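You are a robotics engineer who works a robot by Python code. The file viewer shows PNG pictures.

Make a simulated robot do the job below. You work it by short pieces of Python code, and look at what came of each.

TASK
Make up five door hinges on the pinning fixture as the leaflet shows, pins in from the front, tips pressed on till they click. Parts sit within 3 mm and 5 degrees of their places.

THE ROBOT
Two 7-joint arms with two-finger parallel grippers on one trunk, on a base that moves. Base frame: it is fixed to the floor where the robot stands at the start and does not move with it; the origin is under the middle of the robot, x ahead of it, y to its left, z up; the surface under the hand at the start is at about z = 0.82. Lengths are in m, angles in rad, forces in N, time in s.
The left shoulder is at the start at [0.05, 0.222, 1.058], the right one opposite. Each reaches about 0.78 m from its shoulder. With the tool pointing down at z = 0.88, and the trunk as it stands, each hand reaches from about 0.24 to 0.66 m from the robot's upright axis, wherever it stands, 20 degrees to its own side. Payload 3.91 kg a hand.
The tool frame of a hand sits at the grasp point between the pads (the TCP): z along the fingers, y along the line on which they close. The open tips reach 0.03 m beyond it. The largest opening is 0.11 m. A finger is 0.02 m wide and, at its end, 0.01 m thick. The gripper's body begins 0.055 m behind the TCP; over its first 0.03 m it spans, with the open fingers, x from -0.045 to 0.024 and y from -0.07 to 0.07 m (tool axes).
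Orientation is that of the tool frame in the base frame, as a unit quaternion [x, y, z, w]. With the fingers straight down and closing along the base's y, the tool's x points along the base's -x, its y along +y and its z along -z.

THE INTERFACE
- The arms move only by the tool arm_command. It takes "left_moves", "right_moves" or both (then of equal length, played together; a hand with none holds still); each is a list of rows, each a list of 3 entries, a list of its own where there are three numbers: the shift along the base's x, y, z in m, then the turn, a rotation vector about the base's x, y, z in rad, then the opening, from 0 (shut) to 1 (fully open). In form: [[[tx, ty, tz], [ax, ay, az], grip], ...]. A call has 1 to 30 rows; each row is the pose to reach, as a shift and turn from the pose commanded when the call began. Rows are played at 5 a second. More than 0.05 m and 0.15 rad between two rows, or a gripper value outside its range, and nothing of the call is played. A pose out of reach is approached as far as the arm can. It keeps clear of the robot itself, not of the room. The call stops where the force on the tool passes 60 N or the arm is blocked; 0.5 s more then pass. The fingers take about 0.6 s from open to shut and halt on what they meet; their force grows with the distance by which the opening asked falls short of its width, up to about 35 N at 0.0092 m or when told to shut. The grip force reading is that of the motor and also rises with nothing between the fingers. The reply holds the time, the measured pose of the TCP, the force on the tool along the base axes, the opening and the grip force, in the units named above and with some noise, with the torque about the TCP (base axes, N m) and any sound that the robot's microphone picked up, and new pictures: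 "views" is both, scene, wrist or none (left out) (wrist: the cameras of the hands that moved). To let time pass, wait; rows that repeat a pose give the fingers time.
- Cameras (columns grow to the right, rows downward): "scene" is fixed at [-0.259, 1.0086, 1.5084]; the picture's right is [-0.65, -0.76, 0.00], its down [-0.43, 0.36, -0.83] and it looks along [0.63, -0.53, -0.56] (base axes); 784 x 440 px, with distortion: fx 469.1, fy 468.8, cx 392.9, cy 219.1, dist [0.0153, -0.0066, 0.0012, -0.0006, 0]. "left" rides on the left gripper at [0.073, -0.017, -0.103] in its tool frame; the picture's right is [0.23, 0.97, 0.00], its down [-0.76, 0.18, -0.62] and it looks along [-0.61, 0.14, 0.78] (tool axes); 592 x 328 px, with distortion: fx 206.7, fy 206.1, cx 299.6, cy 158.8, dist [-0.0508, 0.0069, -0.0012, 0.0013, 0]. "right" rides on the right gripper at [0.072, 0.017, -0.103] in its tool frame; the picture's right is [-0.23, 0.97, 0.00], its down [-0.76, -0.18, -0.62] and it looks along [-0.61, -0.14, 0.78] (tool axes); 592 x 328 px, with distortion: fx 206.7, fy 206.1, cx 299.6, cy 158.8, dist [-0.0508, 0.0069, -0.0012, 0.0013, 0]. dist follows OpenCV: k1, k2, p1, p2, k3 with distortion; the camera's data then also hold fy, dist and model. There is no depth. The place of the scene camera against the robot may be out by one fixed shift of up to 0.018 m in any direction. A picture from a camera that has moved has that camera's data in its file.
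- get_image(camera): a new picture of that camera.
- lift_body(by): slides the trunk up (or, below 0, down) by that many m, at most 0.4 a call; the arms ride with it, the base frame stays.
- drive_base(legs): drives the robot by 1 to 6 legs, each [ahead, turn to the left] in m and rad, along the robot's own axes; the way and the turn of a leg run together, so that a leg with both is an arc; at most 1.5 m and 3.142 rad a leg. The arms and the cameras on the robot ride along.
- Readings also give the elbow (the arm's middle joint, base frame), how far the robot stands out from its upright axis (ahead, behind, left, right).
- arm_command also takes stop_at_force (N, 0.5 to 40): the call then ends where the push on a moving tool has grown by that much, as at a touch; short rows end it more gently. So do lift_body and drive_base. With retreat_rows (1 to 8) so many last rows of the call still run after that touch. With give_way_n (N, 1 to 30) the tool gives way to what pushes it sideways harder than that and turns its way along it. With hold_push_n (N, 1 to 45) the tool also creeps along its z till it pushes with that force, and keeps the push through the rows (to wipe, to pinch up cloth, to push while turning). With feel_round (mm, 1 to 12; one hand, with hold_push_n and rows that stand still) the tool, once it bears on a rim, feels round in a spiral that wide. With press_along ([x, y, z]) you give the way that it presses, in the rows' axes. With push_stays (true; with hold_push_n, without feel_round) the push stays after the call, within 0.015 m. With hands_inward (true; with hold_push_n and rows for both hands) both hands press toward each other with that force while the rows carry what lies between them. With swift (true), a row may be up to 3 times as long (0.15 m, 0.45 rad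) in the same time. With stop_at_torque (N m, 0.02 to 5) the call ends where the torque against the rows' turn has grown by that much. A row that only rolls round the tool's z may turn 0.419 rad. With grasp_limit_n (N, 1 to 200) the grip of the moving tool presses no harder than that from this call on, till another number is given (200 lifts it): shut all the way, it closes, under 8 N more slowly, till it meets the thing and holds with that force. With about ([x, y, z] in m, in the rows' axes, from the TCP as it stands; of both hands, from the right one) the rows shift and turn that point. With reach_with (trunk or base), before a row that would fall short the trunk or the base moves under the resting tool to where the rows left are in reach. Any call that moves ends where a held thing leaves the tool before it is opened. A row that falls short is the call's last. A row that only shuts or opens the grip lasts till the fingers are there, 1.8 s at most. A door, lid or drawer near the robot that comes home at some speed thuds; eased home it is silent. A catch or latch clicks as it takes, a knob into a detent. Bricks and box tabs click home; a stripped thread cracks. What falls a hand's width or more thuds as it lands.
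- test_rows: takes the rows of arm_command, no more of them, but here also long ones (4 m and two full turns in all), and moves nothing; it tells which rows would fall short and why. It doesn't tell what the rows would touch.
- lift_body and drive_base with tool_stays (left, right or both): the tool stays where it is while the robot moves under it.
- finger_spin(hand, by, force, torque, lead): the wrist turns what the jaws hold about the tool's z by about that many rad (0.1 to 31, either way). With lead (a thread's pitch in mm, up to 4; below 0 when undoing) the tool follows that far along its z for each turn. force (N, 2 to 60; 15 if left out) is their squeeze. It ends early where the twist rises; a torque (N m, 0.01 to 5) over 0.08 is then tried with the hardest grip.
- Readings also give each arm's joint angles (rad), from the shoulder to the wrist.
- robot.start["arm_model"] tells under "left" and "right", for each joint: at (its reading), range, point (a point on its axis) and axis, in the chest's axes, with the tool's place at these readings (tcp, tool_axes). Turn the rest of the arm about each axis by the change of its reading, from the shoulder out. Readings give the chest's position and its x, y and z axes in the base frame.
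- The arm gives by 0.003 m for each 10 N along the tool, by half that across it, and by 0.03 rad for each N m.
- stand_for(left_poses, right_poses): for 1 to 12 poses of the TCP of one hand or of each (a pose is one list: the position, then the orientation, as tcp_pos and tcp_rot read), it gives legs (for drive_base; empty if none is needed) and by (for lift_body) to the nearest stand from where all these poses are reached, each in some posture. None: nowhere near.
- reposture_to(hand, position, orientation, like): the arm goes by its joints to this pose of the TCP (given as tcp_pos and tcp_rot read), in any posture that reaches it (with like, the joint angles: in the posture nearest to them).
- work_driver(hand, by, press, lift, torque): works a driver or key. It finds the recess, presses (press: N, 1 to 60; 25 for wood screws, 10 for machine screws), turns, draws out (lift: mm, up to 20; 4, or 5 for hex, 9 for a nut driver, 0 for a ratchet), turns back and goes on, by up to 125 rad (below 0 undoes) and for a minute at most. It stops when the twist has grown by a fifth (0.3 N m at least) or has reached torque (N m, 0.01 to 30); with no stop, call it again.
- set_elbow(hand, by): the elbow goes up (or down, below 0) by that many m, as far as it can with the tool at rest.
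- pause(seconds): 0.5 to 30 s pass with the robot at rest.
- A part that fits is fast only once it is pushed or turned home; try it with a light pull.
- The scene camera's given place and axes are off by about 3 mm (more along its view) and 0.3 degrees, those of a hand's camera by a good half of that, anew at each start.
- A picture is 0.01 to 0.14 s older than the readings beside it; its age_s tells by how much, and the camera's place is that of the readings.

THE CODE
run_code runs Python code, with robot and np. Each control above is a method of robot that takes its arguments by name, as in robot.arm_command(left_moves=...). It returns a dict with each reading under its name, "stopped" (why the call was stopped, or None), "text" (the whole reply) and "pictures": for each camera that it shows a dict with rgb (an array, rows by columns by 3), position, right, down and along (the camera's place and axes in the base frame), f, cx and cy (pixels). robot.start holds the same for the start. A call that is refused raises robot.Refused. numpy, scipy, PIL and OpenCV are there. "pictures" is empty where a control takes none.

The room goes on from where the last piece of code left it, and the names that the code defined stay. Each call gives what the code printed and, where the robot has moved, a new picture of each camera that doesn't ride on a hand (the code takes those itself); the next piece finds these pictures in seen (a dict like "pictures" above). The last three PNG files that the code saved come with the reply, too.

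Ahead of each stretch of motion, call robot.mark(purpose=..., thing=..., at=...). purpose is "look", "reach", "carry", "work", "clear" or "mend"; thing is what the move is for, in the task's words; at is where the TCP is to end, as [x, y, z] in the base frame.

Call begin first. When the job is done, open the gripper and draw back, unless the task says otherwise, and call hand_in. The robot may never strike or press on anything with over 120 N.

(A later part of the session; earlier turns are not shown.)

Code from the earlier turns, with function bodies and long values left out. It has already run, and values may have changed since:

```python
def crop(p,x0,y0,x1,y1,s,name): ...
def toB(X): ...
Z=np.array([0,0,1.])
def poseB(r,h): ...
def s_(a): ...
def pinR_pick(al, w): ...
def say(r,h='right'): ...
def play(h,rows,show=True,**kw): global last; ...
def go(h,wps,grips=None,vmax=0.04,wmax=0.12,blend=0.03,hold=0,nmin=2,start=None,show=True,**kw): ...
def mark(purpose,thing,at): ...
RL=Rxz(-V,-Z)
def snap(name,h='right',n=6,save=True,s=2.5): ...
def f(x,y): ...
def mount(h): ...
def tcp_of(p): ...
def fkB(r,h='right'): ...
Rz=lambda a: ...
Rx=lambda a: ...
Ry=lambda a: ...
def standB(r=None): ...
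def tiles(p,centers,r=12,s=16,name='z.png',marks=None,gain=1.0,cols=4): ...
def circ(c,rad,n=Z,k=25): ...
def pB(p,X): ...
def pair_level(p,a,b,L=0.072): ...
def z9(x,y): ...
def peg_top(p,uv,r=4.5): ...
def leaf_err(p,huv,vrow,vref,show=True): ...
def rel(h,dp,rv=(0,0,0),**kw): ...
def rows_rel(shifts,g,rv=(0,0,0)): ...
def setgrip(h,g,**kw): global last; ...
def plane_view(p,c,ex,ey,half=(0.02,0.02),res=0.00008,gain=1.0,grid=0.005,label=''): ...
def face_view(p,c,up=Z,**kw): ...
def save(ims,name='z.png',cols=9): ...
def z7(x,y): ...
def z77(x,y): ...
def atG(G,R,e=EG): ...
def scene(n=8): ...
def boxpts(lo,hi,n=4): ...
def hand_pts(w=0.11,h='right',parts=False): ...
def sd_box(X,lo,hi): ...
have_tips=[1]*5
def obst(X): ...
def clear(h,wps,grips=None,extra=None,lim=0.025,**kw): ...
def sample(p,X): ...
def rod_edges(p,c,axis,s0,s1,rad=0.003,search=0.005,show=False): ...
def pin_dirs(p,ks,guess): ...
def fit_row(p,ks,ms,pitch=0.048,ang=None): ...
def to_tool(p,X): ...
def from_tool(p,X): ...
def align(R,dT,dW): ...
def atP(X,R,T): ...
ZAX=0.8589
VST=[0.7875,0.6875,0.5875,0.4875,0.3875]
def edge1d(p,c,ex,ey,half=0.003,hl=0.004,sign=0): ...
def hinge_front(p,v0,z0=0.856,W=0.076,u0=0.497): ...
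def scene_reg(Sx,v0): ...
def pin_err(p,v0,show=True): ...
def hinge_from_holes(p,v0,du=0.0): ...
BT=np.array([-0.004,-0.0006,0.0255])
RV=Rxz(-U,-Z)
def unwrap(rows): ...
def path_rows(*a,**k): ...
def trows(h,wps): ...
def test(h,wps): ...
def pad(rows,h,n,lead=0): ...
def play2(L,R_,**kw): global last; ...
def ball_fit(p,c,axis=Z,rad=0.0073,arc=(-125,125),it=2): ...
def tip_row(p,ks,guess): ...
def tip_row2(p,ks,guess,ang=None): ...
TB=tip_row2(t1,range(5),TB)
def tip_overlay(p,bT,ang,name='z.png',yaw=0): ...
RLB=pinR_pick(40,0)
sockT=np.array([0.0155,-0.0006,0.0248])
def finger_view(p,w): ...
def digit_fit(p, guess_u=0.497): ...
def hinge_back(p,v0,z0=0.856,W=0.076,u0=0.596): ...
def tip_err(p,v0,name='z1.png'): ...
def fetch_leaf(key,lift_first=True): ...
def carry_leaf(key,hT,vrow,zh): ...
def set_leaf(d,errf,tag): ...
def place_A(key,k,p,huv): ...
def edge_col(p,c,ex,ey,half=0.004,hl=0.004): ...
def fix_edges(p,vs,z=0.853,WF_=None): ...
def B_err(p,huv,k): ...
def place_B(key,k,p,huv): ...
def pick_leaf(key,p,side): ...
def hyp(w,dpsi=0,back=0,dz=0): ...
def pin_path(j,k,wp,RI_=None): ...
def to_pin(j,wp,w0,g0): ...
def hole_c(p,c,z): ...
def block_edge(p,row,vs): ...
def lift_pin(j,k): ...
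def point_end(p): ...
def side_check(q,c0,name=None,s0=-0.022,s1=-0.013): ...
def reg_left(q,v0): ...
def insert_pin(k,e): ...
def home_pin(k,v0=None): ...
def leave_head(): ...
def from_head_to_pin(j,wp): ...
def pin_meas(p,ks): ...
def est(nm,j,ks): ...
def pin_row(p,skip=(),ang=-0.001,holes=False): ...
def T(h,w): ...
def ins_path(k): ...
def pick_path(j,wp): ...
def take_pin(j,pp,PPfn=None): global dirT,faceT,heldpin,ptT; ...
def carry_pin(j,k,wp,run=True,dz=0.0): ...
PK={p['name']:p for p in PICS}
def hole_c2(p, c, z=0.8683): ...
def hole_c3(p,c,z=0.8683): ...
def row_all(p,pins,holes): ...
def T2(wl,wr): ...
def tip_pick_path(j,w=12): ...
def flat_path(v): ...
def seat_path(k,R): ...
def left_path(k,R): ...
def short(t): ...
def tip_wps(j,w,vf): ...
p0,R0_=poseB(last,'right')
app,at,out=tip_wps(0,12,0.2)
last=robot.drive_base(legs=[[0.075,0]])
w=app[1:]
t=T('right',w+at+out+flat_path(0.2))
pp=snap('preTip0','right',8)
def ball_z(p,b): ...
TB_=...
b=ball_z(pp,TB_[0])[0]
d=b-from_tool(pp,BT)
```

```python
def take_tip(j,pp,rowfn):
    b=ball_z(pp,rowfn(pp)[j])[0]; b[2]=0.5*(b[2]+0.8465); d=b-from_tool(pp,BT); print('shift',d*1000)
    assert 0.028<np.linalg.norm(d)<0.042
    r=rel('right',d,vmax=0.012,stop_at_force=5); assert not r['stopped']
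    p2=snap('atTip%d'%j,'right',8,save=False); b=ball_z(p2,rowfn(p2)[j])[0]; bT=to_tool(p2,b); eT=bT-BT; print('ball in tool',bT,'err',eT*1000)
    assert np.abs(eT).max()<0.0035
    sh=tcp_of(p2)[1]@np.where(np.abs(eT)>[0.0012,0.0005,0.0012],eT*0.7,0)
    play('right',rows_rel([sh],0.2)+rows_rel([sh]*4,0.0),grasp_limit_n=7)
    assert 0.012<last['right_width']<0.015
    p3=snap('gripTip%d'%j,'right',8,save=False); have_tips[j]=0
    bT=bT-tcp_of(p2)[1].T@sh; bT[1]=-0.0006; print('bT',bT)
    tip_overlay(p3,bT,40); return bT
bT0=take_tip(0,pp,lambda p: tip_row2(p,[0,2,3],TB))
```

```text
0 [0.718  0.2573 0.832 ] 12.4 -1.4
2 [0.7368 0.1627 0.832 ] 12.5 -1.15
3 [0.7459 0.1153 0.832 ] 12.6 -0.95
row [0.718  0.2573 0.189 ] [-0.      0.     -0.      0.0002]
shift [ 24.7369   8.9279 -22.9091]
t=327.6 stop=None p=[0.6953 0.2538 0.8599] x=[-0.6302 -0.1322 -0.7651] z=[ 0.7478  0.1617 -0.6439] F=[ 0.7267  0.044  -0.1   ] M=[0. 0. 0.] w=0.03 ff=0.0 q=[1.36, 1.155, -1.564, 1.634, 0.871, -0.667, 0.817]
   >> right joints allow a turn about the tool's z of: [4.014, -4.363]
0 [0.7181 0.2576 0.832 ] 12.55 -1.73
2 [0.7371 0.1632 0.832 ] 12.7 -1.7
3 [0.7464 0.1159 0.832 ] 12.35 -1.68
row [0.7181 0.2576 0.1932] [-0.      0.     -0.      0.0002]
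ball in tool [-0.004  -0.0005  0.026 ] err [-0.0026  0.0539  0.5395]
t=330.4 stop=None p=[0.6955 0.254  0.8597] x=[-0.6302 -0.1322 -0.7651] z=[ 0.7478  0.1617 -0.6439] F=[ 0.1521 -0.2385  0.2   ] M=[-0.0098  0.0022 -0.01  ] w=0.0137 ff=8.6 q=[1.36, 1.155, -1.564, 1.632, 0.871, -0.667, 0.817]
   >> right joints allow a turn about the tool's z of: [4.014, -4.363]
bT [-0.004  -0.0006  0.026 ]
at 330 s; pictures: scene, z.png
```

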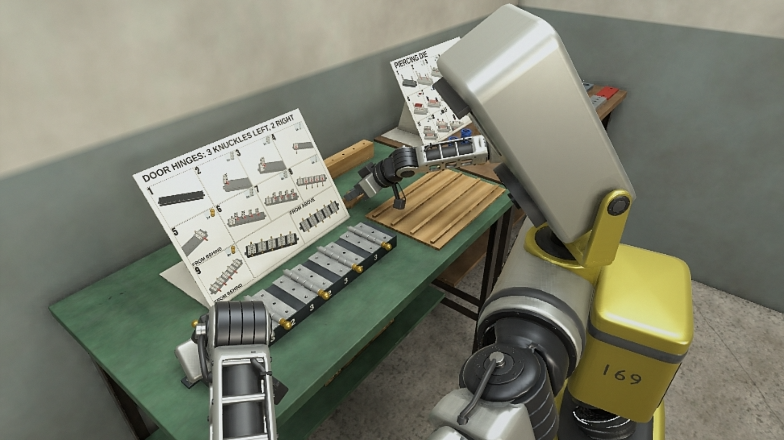

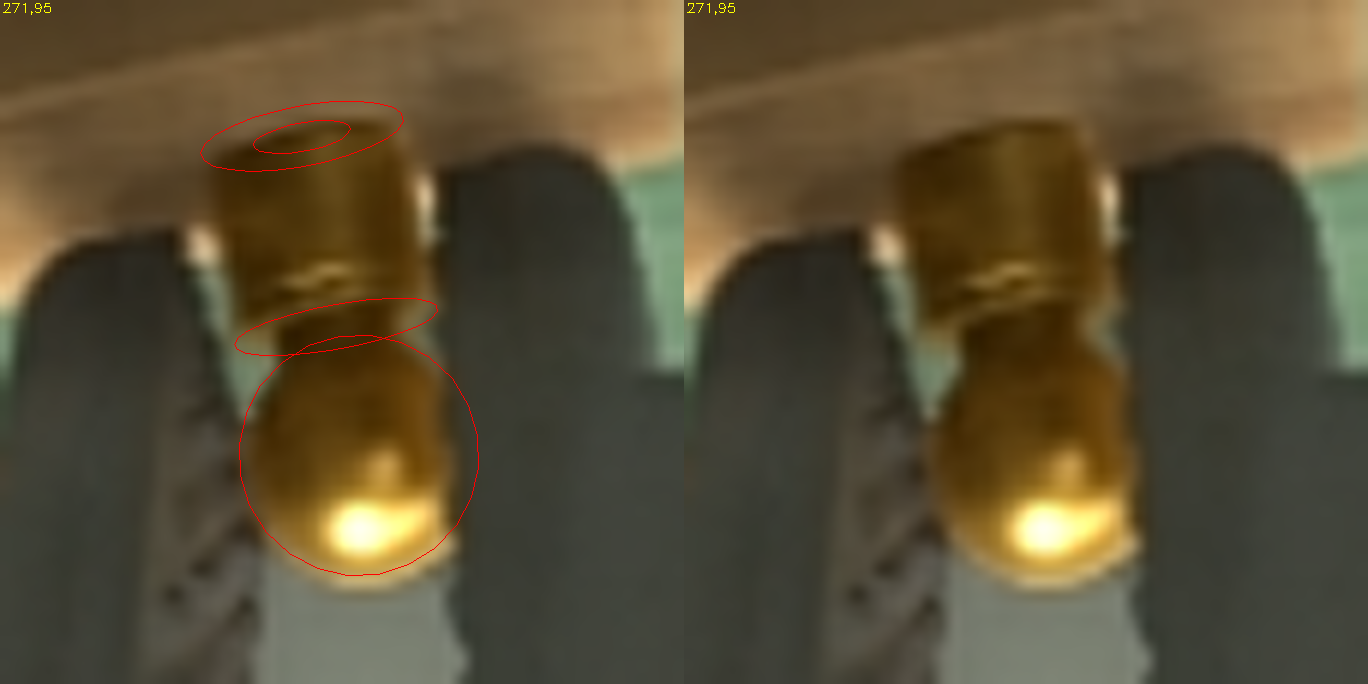

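```python
def flatten(j,vf):
    p0,R0_=poseB(last,'right'); b=p0+R0_@BT
    out=[(p0+[0,0,0.014],R0_),atP((0.5*(b[0]+0.655),0.5*(vf+b[1]),0.864),pinR_pick(22,4),BT),atP((0.660,vf,0.843),RV,BT)]
    mark('carry','tip',out[-1][0])
    clear('right',out,lim=0.012,blend=0.012)
    go('right',out,vmax=0.03,wmax=0.13,blend=0.012)
    p=snap('preFlat%d'%j,'right',4,save=False); assert 0.012<last['right_width']<0.015
    mark('work','tip',atP((0.68,vf,0.825),RV,BT)[0])
    dz=0.8508-np.mean([poseB(last,'right')[0][2],tcp_of(p)[0][2],out[-1][0][2]])-0.0012
    print('dz',dz)
    sh=[(0.004,0,-0.004),(0.008,0,-0.008),(0.012,0,-0.0115),(0.0155,0,-0.014),(0.018,0,-0.0155),(0.0195,0,0.5*(dz-0.0155)),(0.0205,0,dz)]
    r=play('right',rows_rel(sh,0.0),stop_at_force=3.5)
    p=snap('flat%d'%j,'right',8,save=False)
    tip_overlay(p,BT,0,name='z.png'); tip_overlay(PK['flat1b'],BT,0,name='zref.png')
flatten(0,0.2)
```

```text
10 rows; near: {('cam', 'tray'): (np.float64(0.0114), 0)}
t=332.7 stop=None p=[0.6564 0.2017 0.8681] x=[-1.      0.0053  0.0002] z=[-0.0002 -0.002  -1.    ] F=[ 0.8571 -0.2921 -0.7   ] M=[0.0065 0.0293 0.02  ] w=0.0137 ff=9.2 q=[1.592, 0.885, -1.63, 1.047, 1.602, -1.539, 0.363]
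   >> right joints allow a turn about the tool's z of: [2.618, -3.316]
dz -0.01905145206699512
t=334.5 stop=None p=[0.6762 0.2025 0.8501] x=[-1.      0.0053 -0.0018] z=[ 0.0018 -0.0022 -1.    ] F=[-1.2469 -0.5434  0.4   ] M=[0.026 0.025 0.   ] w=0.0137 ff=9.0 q=[1.548, 0.796, -1.623, 0.878, 1.599, -1.504, 0.283]
   >> right joints allow a turn about the tool's z of: [2.618, -3.142]
at 335 s; pictures: scene, z.png, zref.png
```

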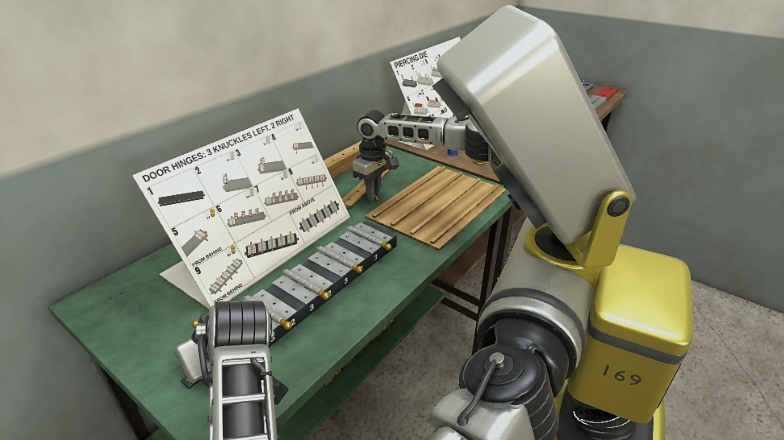

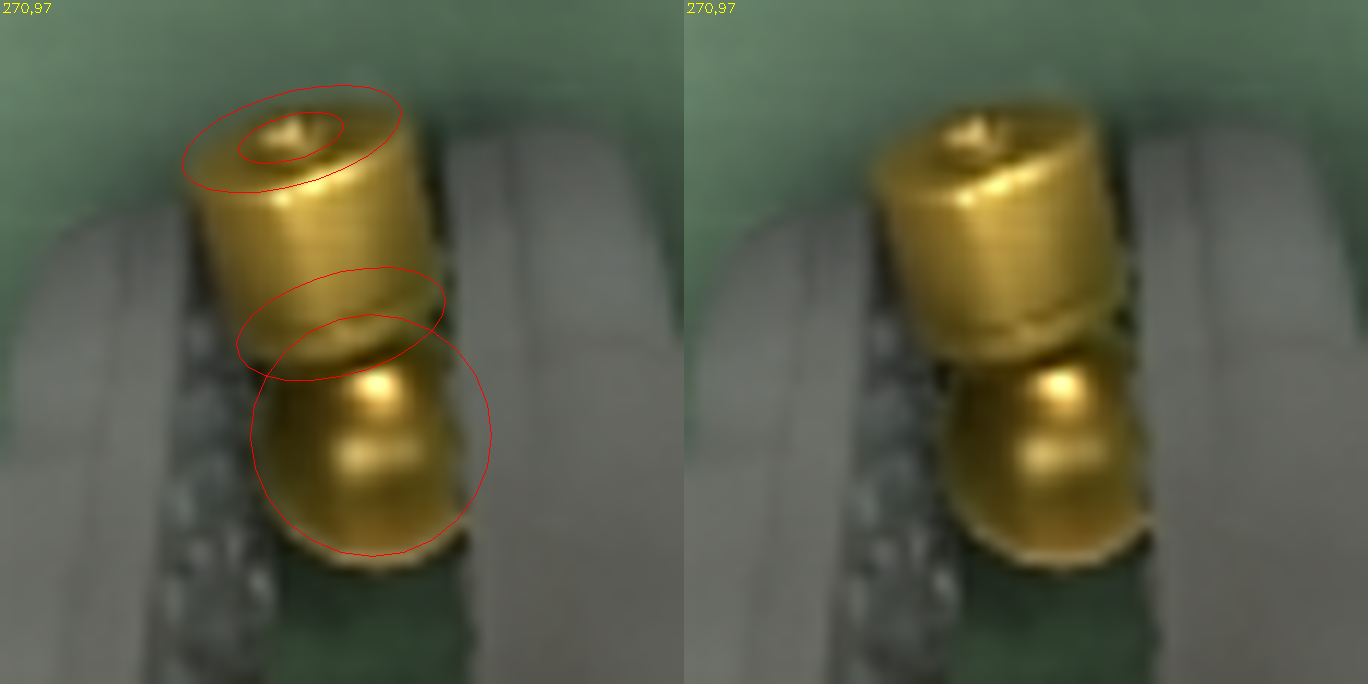

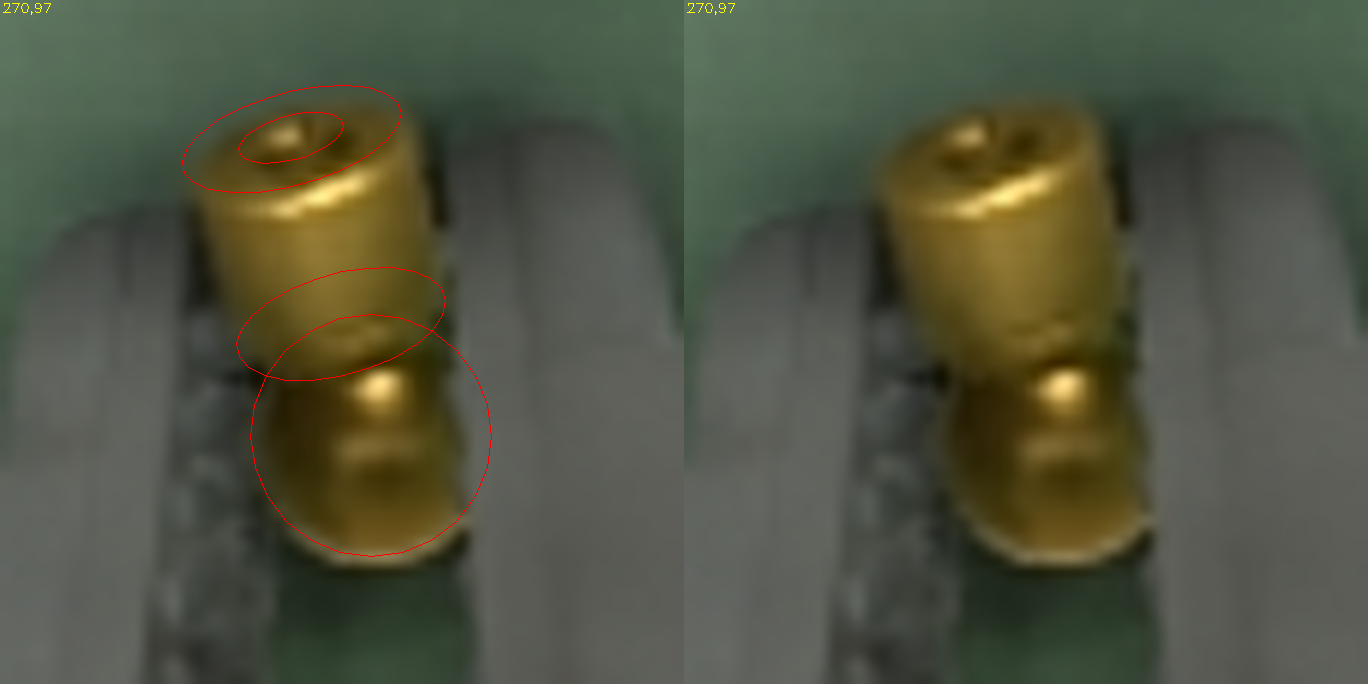

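```python
r=play('right',rows_rel([(0.0005,0,-0.0008),(0.001,0,-0.0016)],0.0),stop_at_force=2.5)
def firm(j):
    play('right',rows_rel([(0,0,0)]*2,0.0),grasp_limit_n=200); assert 0.0115<last['right_width']<0.0135
    p=snap('firm%d'%j,'right',8,save=False)
    tip_overlay(p,sockT-[0.020,0,0],0,name='z.png'); tip_overlay(PK['firm1'],sockT-[0.020,0,0],0,name='zref.png')
firm(0)
```

```text
t=335.5 stop=stopped in row 2 (right hand): the force on the tool changed by as much as was asked; the commanded pose now lies on the row's line, as far along as the tool got p=[0.6766 0.2022 0.8499] x=[-1.      0.0053 -0.0018] z=[ 0.0018 -0.0022 -1.    ] F=[-0.4122 -0.0112  0.3   ] M=[0.0043 0.0195 0.02  ] w=0.0137 ff=8.9 q=[1.548, 0.794, -1.621, 0.874, 1.599, -1.504, 0.281]
   >> right joints allow a turn about the tool's z of: [2.618, -3.142]
   >> stopped in row 2 (right hand): the force on the tool changed by as much as was asked; the commanded pose now lies on the row's line, as far along as the tool got
t=336.2 stop=None p=[0.6765 0.2023 0.8499] x=[-1.      0.0053 -0.0018] z=[ 0.0018 -0.0022 -1.    ] F=[0.4122 0.0112 0.6   ] M=[ 0.0076 -0.0119  0.02  ] w=0.0129 ff=35.0 q=[1.548, 0.794, -1.621, 0.874, 1.599, -1.504, 0.281]
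   >> right joints allow a turn about the tool's z of: [2.618, -3.142]
at 336 s; pictures: scene, z.png, zref.png
```

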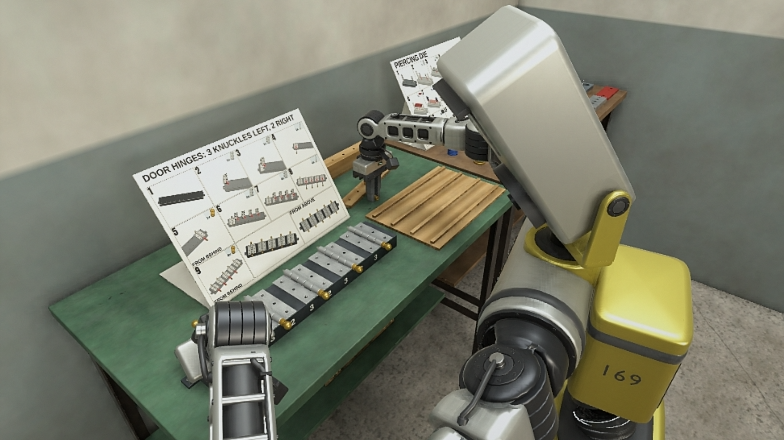

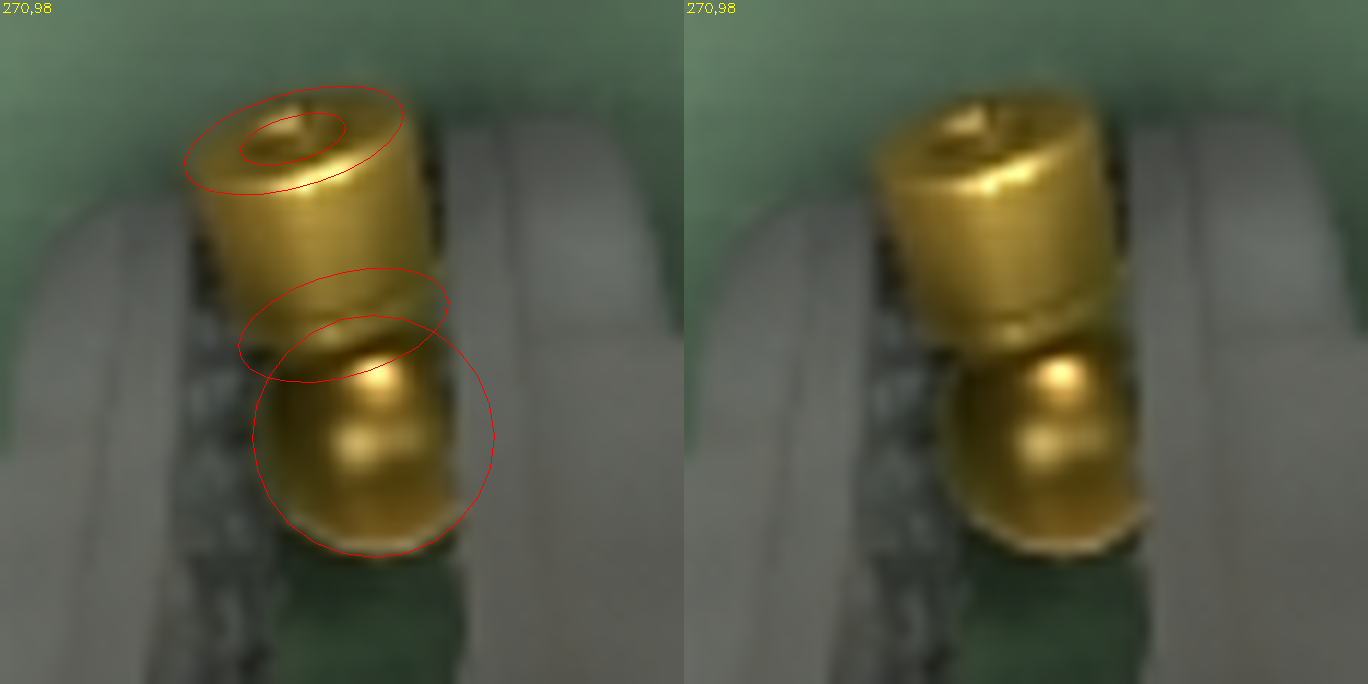

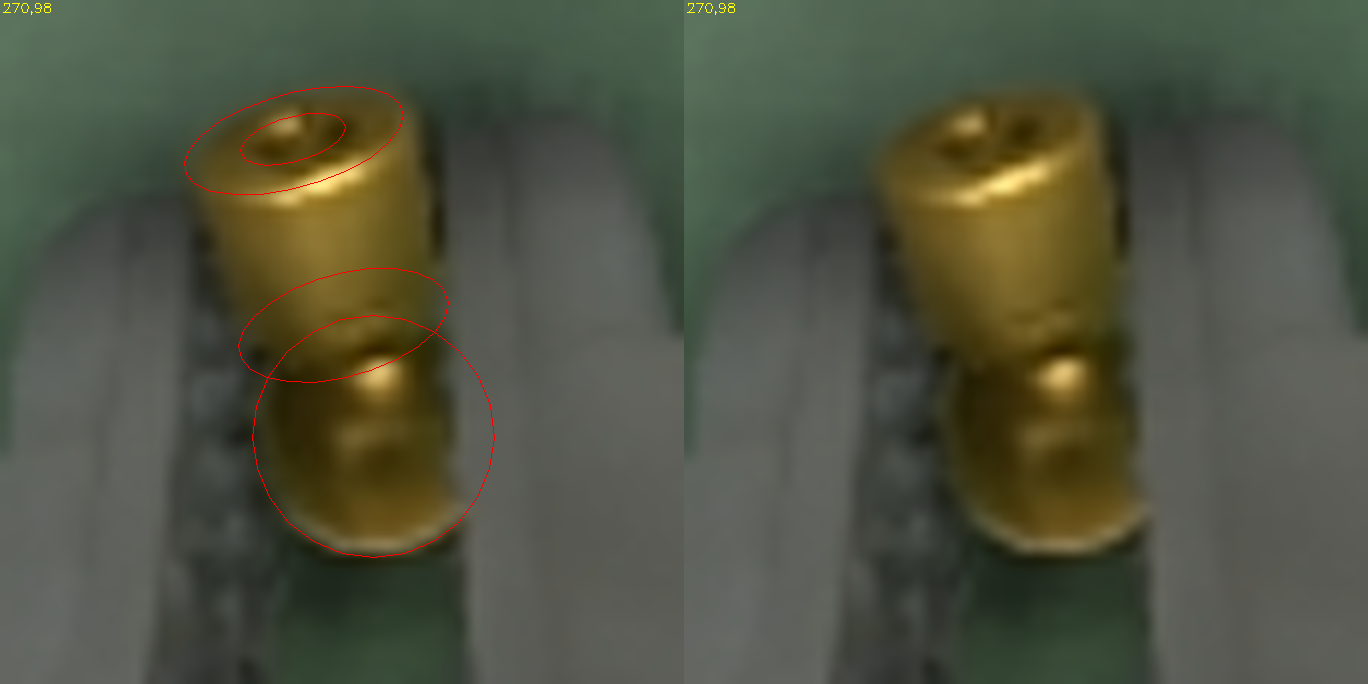

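```python
def both(wl,gl,wr,gr=None,vmax=0.04,wmax=0.12,run=True,leadL=0,**kw):
    L=path_rows('left',wl,gl,vmax=vmax,wmax=wmax); R_=path_rows('right',wr,gr,vmax=vmax,wmax=wmax,blend=0.02)
    n=max(len(L)+leadL,len(R_))
    # stretch the shorter path so that both arrive together
    if len(L)+leadL<n: L=path_rows('left',wl,gl,vmax=vmax,wmax=wmax,nmin=n-leadL)
    if len(R_)<n: R_=path_rows('right',wr,gr,vmax=vmax,wmax=wmax,blend=0.02,nmin=n)
    L=pad(L,'left',n,leadL); R_=pad(R_,'right',n)
    t=robot.test_rows(left_moves=L[:30],right_moves=R_[:30])['text']; print(n,'rows;',t)
    if run:
        assert 'every row' in t
        play2(L,R_,**kw)
def tip_carry_wps(k,R):
    p0,R0_=poseB(last,'right')
    return [(p0+[0,0,0.03],R0_),atP((0.625,0.30,0.895),RV,sockT),atP((0.615,VST[k]-0.035,0.895),R,sockT),atP((0.615,VST[k],0.885),R,sockT),atP((0.6115,VST[k],ZAX),R,sockT)]
k=4
wr=tip_carry_wps(k,RV); wl=[atG((0.435,VST[k]+0.06,0.915),RLB),atG((0.448,VST[k],0.882),RLB),atG((0.462,VST[k],ZAX+0.006),RLB)]
heldtip=np.array([sockT+[-s,0,0] for s in (0,0.01,0.02,0.027)])
clear('right',wr,extra=heldtip,lim=0.025,blend=0.02); clear('left',wl,[0.28]*3,lim=0.025)
both(wl,[0.28]*3,wr,run=False)
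```

```text
9 rows; near: {('finger', 'table'): (np.float64(0.0145), 0), ('held', 'table'): (np.float64(0.0197), 0), ('body', 'leaflet'): (np.float64(0.024), 2), ('finger', 'fixture'): (np.float64(0.022), 8), ('held', 'fixture'): (np.float64(0.0165), 8)}
15 rows; near: {('finger', 'fixture'): (np.float64(0.0192), 14)}
15 rows; every row is in reach
at 336 s; pictures: scene
```

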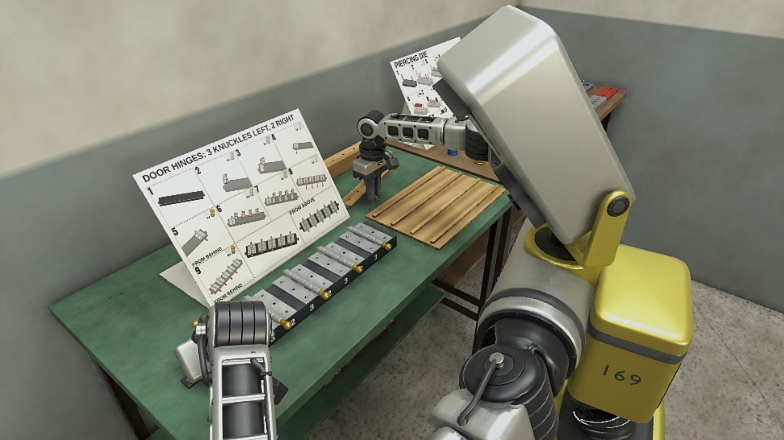

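```python
mark('carry','tip',atP((0.596,VST[k],ZAX),RV,sockT)[0])
both(wl,[0.28]*3,wr)
pr=snap('hovTip_%d'%k,'right',8); pl=snap('Lpre_%d'%k,'left',8)
er=tip_err(pr,VST[k]); tip_err(PK['hovTip1d'],VST[0],'zref.png') if False else None
print(digit_fit(pl)); print(digit_fit(PK['Lpre2']))
```

```text
15 rows; every row is in reach
t=339.6 stop=None p=[0.4458 0.3876 0.8843] x=[-0.7629 -0.0008 -0.6465] z=[ 0.6465  0.0037 -0.7629] F=[ 0.1521 -0.2385  0.5   ] M=[-0.0238 -0.0152 -0.03  ] w=0.0308 ff=0.1 q=[1.449, -0.309, -1.613, 1.583, 0.757, -1.651, 1.669]
   >> left joints allow a turn about the tool's z of: [4.887, -1.745]
   >> right joints allow a turn about the tool's z of: [2.094, -3.665]
t=339.6 stop=None p=[0.6278 0.3867 0.8823] x=[-1.     -0.0066 -0.0002] z=[ 0.0002  0.002  -1.    ] F=[ 0.2281 -0.3577 -0.5   ] M=[ 0.0043  0.0195 -0.03  ] w=0.0129 ff=34.7 q=[1.609, 0.623, -1.618, 1.248, 1.607, -1.555, 0.819]
   >> left joints allow a turn about the tool's z of: [4.887, -1.745]
   >> right joints allow a turn about the tool's z of: [2.094, -3.665]
back [0.5947 0.3883 0.8601] ERR [-17.6781   2.8042   1.741 ]
{2: (array([0.497 , 0.7182, 0.837 ]), np.float64(1670.1254901960785)), 3: (array([0.497 , 0.6685, 0.8369]), np.float64(1430.488628158845)), 4: (array([0.497 , 0.6178, 0.8364]), np.float64(1461.1742829827915)), 5: (array([0.497 , 0.5679, 0.836 ]), np.float64(1352.7003629764067)), 6: (array([0.497 , 0.5171, 0.8362]), np.float64(1296.715265866209)), 7: (array([0.497 , 0.4669, 0.8359]), np.float64(1281.4140933572712)), 8: (array([0.497 , 0.4153, 0.8346]), np.float64(996.8932671081676)), 9: (array([0.497 , 0.3656, 0.832 ]), np.float64(835.541469816273))}
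{0: (array([0.497 , 0.8127, 0.8336]), np.float64(849.8131313131314)), 1: (array([0.497 , 0.764 , 0.8301]), np.float64(594.1514705882354)), 2: (array([0.497 , 0.7124, 0.8347]), np.float64(1350.817583497053)), 3: (array([0.497 , 0.6623, 0.8344]), np.float64(1378.3359813084112)), 4: (array([0.497 , 0.6114, 0.8343]), np.float64(1394.145173745174)), 5: (array([0.497 , 0.5613, 0.8339]), np.float64(1321.1963414634145))}
at 340 s; pictures: scene, right_cam.png, left_cam.png, z1.png
```

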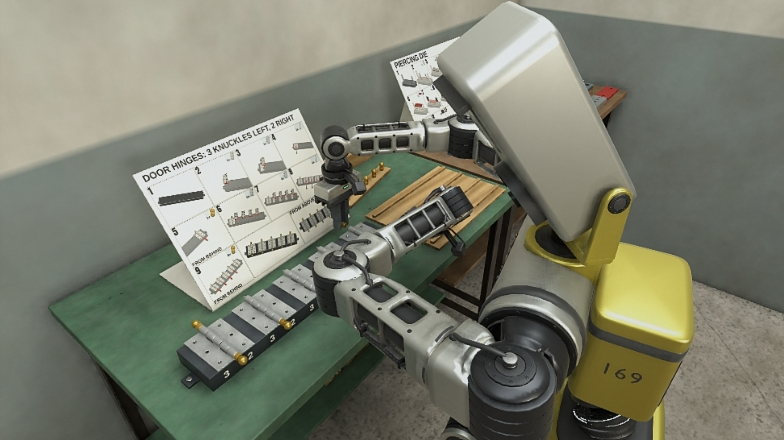

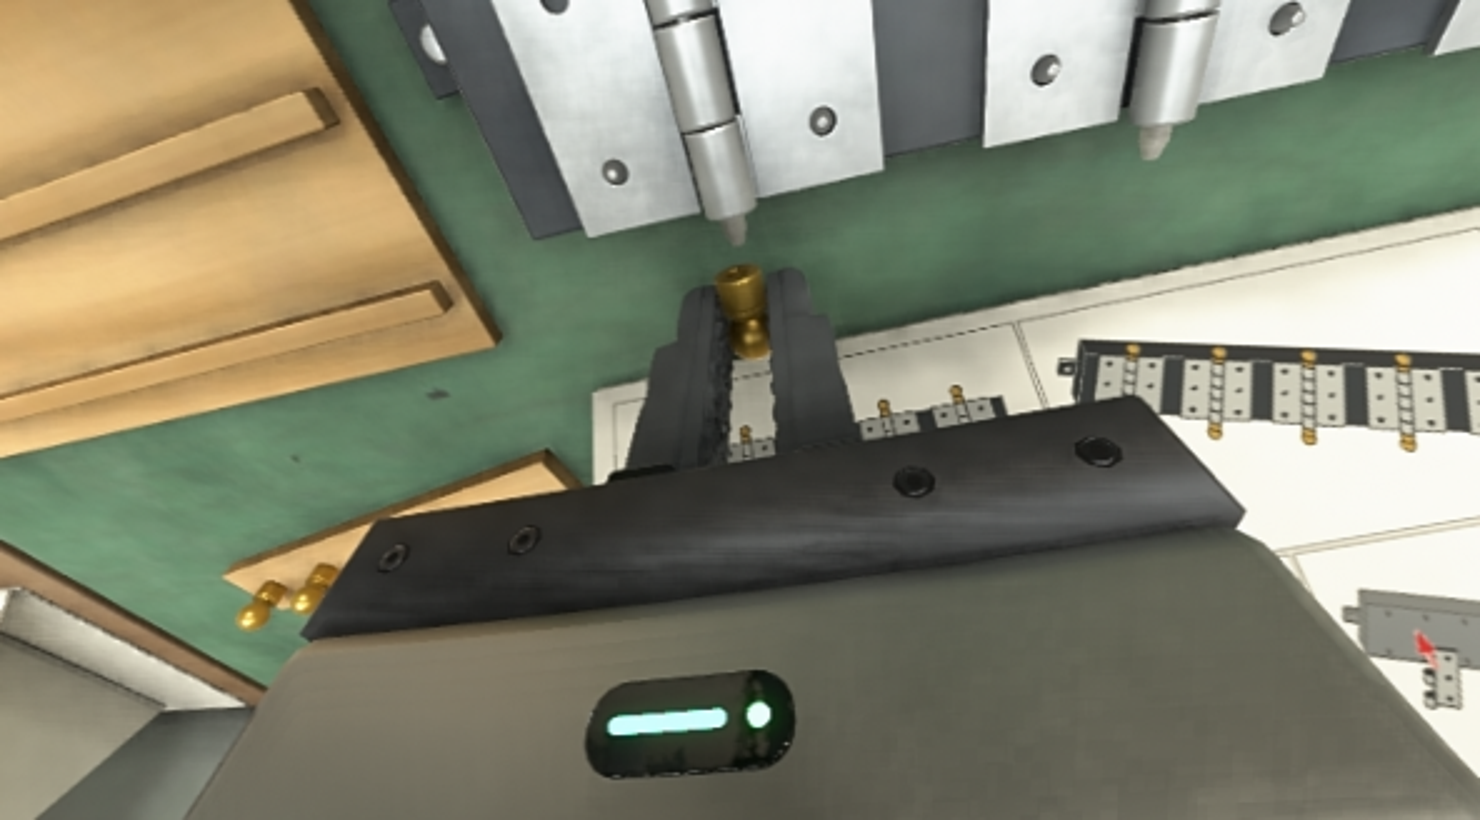

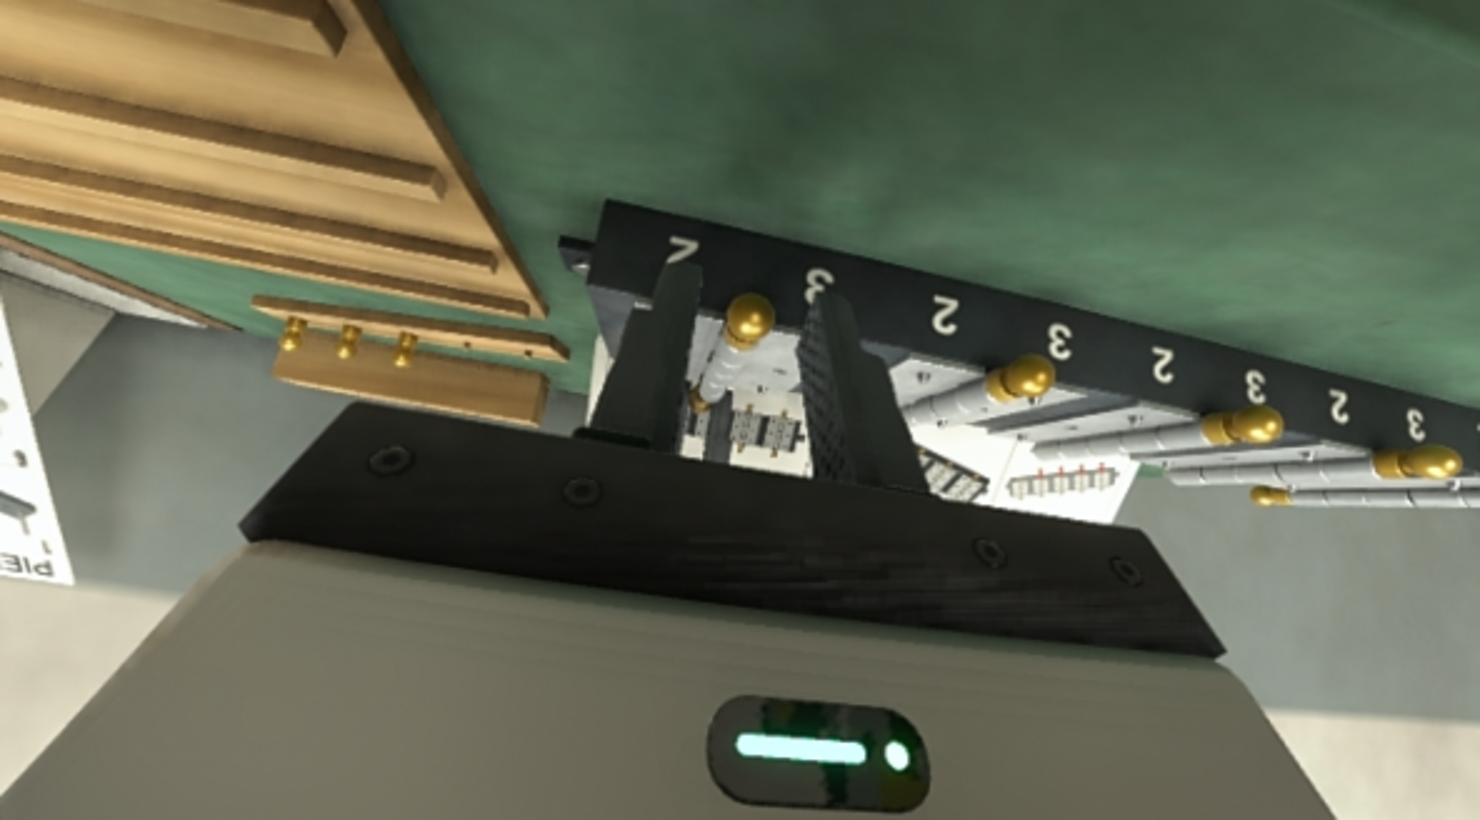

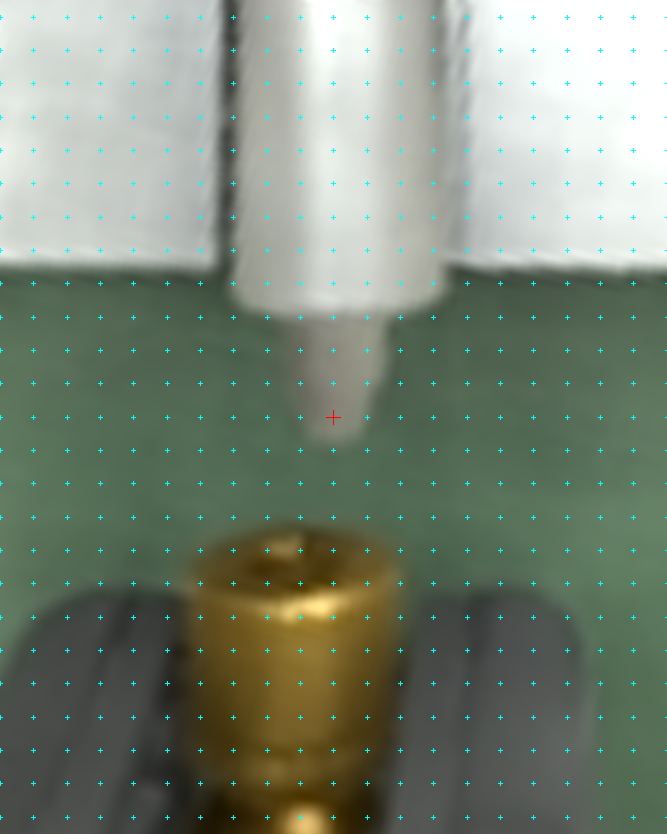

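```python
LBT=np.array([-0.0015,0,0.024])
def head_ball(pl,k):
    D=digit_fit(pl); o=toB(pl['position'])
    good={i:d[0] for i,d in D.items() if i not in (2*k,2*k+1) and d[1]>1100 and abs(d[0][1]-o[1])<0.27}
    sc=[(good[i][1]-good[i+2][1])/0.1 for i in good if i+2 in good]
    uf=o[0]+(0.497-o[0])/np.mean(sc) if sc else 0.4965
    c,r_,er=ball_fit(pl,np.array([0.478,VST[k],ZAX]),axis=-Z,arc=(-130,130))
    s=(uf-0.019-o[0])/(c[0]-o[0]); c=o+(c-o)*s
    print('scales',np.round(sc,4),'face',round(uf,4),'ball',c,'r',round(r_*s*1000,2),'fit',round(er,2),'inTool',to_tool(pl,c)); return c
for nm in ('Lpre2','Lat'): head_ball(PK[nm],0)
c=head_ball(pl,k); dl=c-from_tool(pl,LBT); print(dl*1000)
save([plane_view(pl,c,np.cross(c-toB(pl['position']),Z),np.cross(np.cross(c-toB(pl['position']),Z),c-toB(pl['position'])),half=(0.02,0.02),res=0.0001,grid=0.007)],'ball.png')
```

```text
scales [1.0099 1.0093] face 0.4954 ball [0.4764 0.7871 0.8604] r 7.17 fit 0.47 inTool [-0.0079  0.0014  0.0345]
scales [1.002] face 0.4967 ball [0.4777 0.7889 0.8585] r 7.1 fit 0.44 inTool [-0.0023  0.0004  0.0244]
scales [1.0073 1.0101] face 0.4955 ball [0.4765 0.3902 0.8607] r 7.24 fit 0.45 inTool [-0.0067  0.0013  0.0381]
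[13.0236  1.2872 -7.4055]
at 340 s; pictures: ball.png
```

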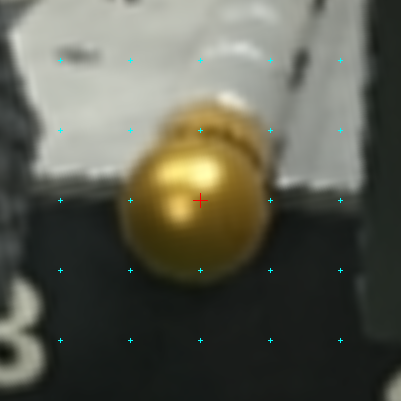

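```python
def left_on_head(k,dl,dr):
    mark('reach','pin head',poseB(last,'left')[0]+dl)
    fr=(0.3,0.65,0.9,1.0)
    L=rows_rel([dl*f for f in fr],0.28); R_=rows_rel([dr*f for f in fr],0.0)
    L[-1][2]=0.22; L+=rows_rel([dl]*3,0.0); R_+=[R_[-1]]*3
    play2(L,R_,grasp_limit_n=200); assert 0.0115<last['left_width']<0.014
    pr=snap('hovTipB_%d'%k,'right',8,save=False); pl=snap('Lat_%d'%k,'left',8,save=False)
    er=tip_err(pr,VST[k]); crop(pl,220,60,380,200,5,'Lat.png'); return er
er=left_on_head(k,dl,np.array([-0.003,0.0025,0.0015]))
```

```text
t=341.5 stop=None p=[0.46   0.3902 0.8754] x=[-0.7658 -0.0004 -0.6431] z=[ 0.6431  0.004  -0.7658] F=[-0.0656  0.629  -0.3   ] M=[ 0.0217  0.0054 -0.02  ] w=0.0126 ff=34.3 q=[1.435, -0.298, -1.625, 1.545, 0.744, -1.611, 1.642]
   >> left joints allow a turn about the tool's z of: [4.887, -1.745]
   >> right joints allow a turn about the tool's z of: [2.094, -3.84]
t=341.5 stop=None p=[0.6235 0.3897 0.884 ] x=[-1.     -0.0066 -0.0002] z=[ 0.0002  0.002  -1.    ] F=[0.0104 0.5098 0.9   ] M=[-0.0174  0.0141 -0.02  ] w=0.0129 ff=35.2 q=[1.611, 0.621, -1.616, 1.258, 1.609, -1.559, 0.831]
   >> left joints allow a turn about the tool's z of: [4.887, -1.745]
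   >> right joints allow a turn about the tool's z of: [2.094, -3.84]
back [0.5939 0.388  0.8595] ERR [-14.995   -0.3587  -0.4672]
at 342 s; pictures: scene, z1.png, Lat.png
```

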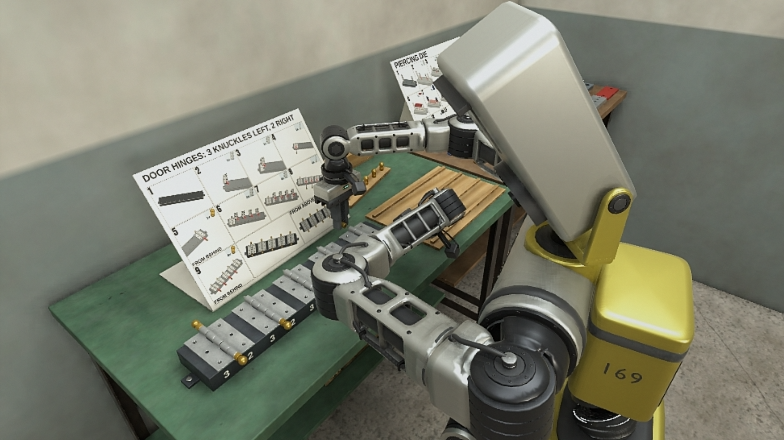

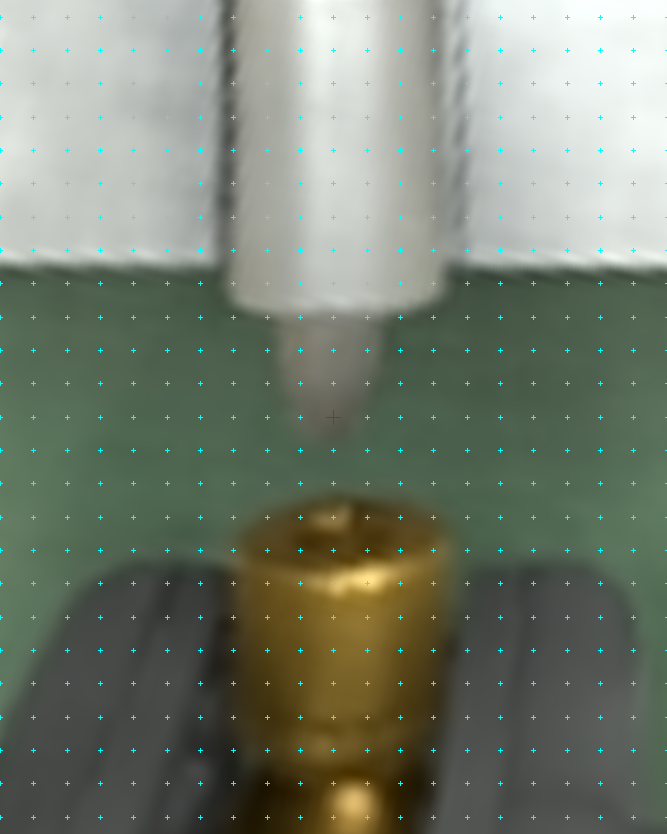

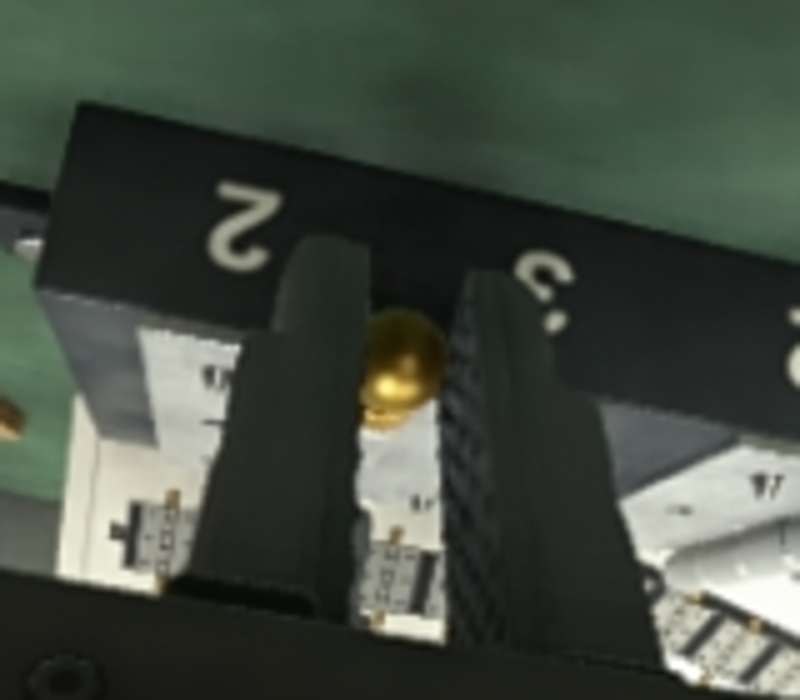

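```python
def press_tip(k,er,dv=None,dz=None):
    dv=er[1]*0.8 if dv is None else dv; dz=er[2]*0.6 if dz is None else dz
    mark('work','tip',poseB(last,'right')[0]+[er[0],0,0])
    r=play('left',rows_rel([(0.003,0,0),(0.006,0,0),(0.008,0,0),(0.008,0,0)],0.0))
    tot=-er[0]+0.007; n=int(np.ceil(tot/0.002))
    r=play('right',rows_rel([(-tot*i/n,dv*min(1,i/2),dz*min(1,i/2)) for i in range(1,n+1)],0.0),stop_at_force=11)
    say(r,'left'); print([l for l in r['text'].split('\n') if 'heard' in l or 'sound' in l])
    pr=snap('onTip_%d'%k,'right',8,save=False); return tip_err(pr,VST[k])
e2=press_tip(k,er,dv=-0.0006,dz=-0.0002)
```

```text
t=342.5 stop=None p=[0.4633 0.3889 0.8762] x=[-0.7727  0.0065 -0.6348] z=[ 0.6348 -0.0015 -0.7727] F=[-12.5504   1.1385   0.1   ] M=[0.0063 0.2137 0.03  ] w=0.0129 ff=34.9 q=[1.435, -0.302, -1.618, 1.525, 0.754, -1.6, 1.62]
   >> left joints allow a turn about the tool's z of: [4.887, -1.745]
t=345.0 stop=stopped in row 10 (right hand): the force on the tool changed by as much as was asked; the commanded pose now lies on the row's line, as far along as the tool got p=[0.6093 0.3889 0.8848] x=[-1.     -0.0007 -0.002 ] z=[ 0.002  -0.0002 -1.    ] F=[-0.3906  0.0864 -1.4   ] M=[0.0141 0.0174 0.01  ] w=0.0129 ff=35.4 q=[1.609, 0.66, -1.609, 1.347, 1.602, -1.562, 0.885]
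   >> right joints allow a turn about the tool's z of: [2.094, -3.84]
   >> heard: snap
   >> stopped in row 10 (right hand): the force on the tool changed by as much as was asked; the commanded pose now lies on the row's line, as far along as the tool got
t=345.0 stop=stopped in row 10 (right hand): the force on the tool changed by as much as was asked; the commanded pose now lies on the row's line, as far along as the tool got p=[0.4633 0.3886 0.8752] x=[-0.7727  0.0065 -0.6348] z=[ 0.6348 -0.0015 -0.7727] F=[-1.03  -0.489  0.3  ] M=[-0.0347  0.0282  0.01  ] w=0.0126 ff=35.2 q=[1.431, -0.302, -1.616, 1.525, 0.752, -1.602, 1.618]
   >> right joints allow a turn about the tool's z of: [2.094, -3.84]
   >> heard: snap
   >> stopped in row 10 (right hand): the force on the tool changed by as much as was asked; the commanded pose now lies on the row's line, as far along as the tool got
['heard: snap']
back [0.5933 0.3879 0.8594] ERR [-0.9391  0.4371 -0.8229]
at 345 s; pictures: scene, z1.png
```

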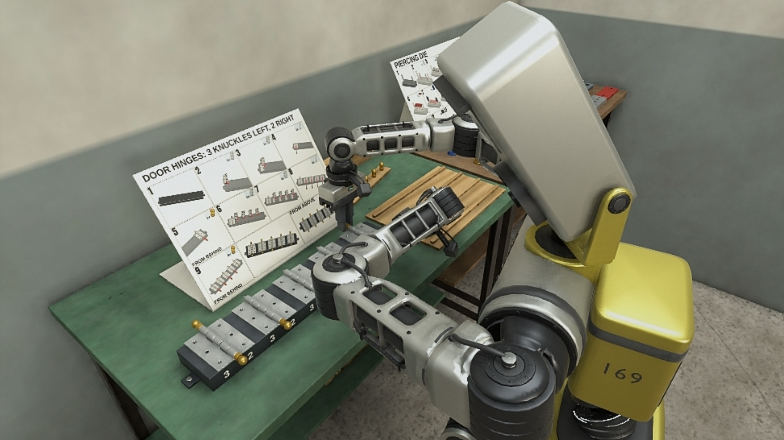

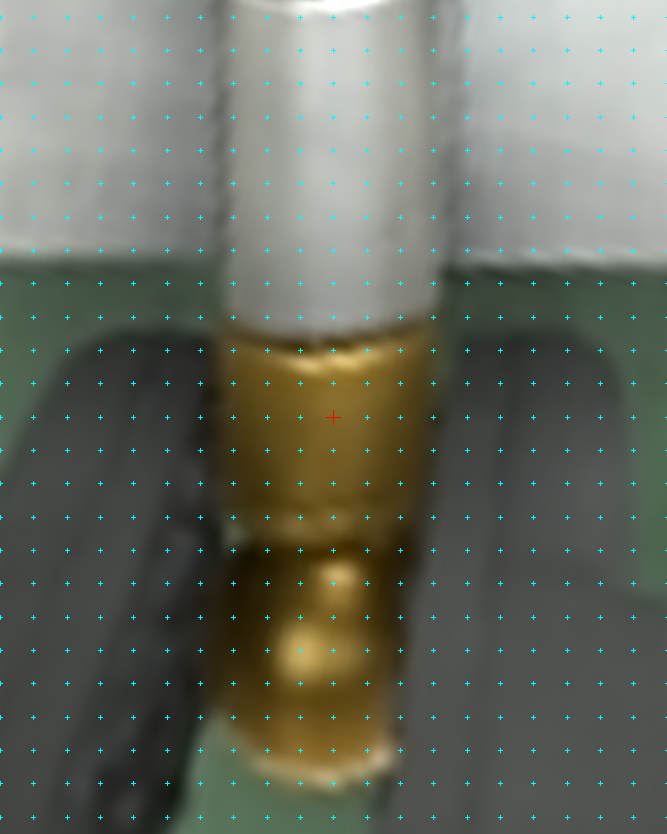

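```python
def pull_tip(k):
    mark('work','tip',poseB(last,'right')[0]+[0.003,0,0])
    L=rows_rel([(0,0,0)],0.2)+rows_rel([(-0.002,0,0)],0.28)+rows_rel([(-0.004,0,0.002)]*3,0.28)
    R_=rows_rel([(0,0,0),(0.0018,0,0),(0.0035,0,0),(0.0035,0,0),(0.0035,0,0)],0.0)
    play2(L,R_)
    pr=snap('pullTip_%d'%k,'right',8,save=False); return tip_err(pr,VST[k])
e3=pull_tip(k)
```

```text
t=346.5 stop=None p=[0.4579 0.3887 0.8782] x=[-0.7727  0.0065 -0.6348] z=[ 0.6348 -0.0015 -0.7727] F=[ 0.1089 -0.4338 -0.1   ] M=[ 0.0488 -0.0108 -0.01  ] w=0.0305 ff=0.1 q=[1.433, -0.302, -1.611, 1.541, 0.756, -1.616, 1.625]
   >> left joints allow a turn about the tool's z of: [4.887, -1.745]
   >> right joints allow a turn about the tool's z of: [2.094, -3.84]
t=346.5 stop=None p=[0.6105 0.3896 0.8843] x=[-1.     -0.0027  0.008 ] z=[-0.008   0.0009 -1.    ] F=[-6.6057  0.2327 -2.3   ] M=[0.0173 0.0781 0.04  ] w=0.0129 ff=34.7 q=[1.607, 0.651, -1.609, 1.33, 1.607, -1.567, 0.874]
   >> left joints allow a turn about the tool's z of: [4.887, -1.745]
   >> right joints allow a turn about the tool's z of: [2.094, -3.84]
back [0.5935 0.3881 0.8595] ERR [-1.2449  0.3488 -0.3507]
at 347 s; pictures: scene, z1.png
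```

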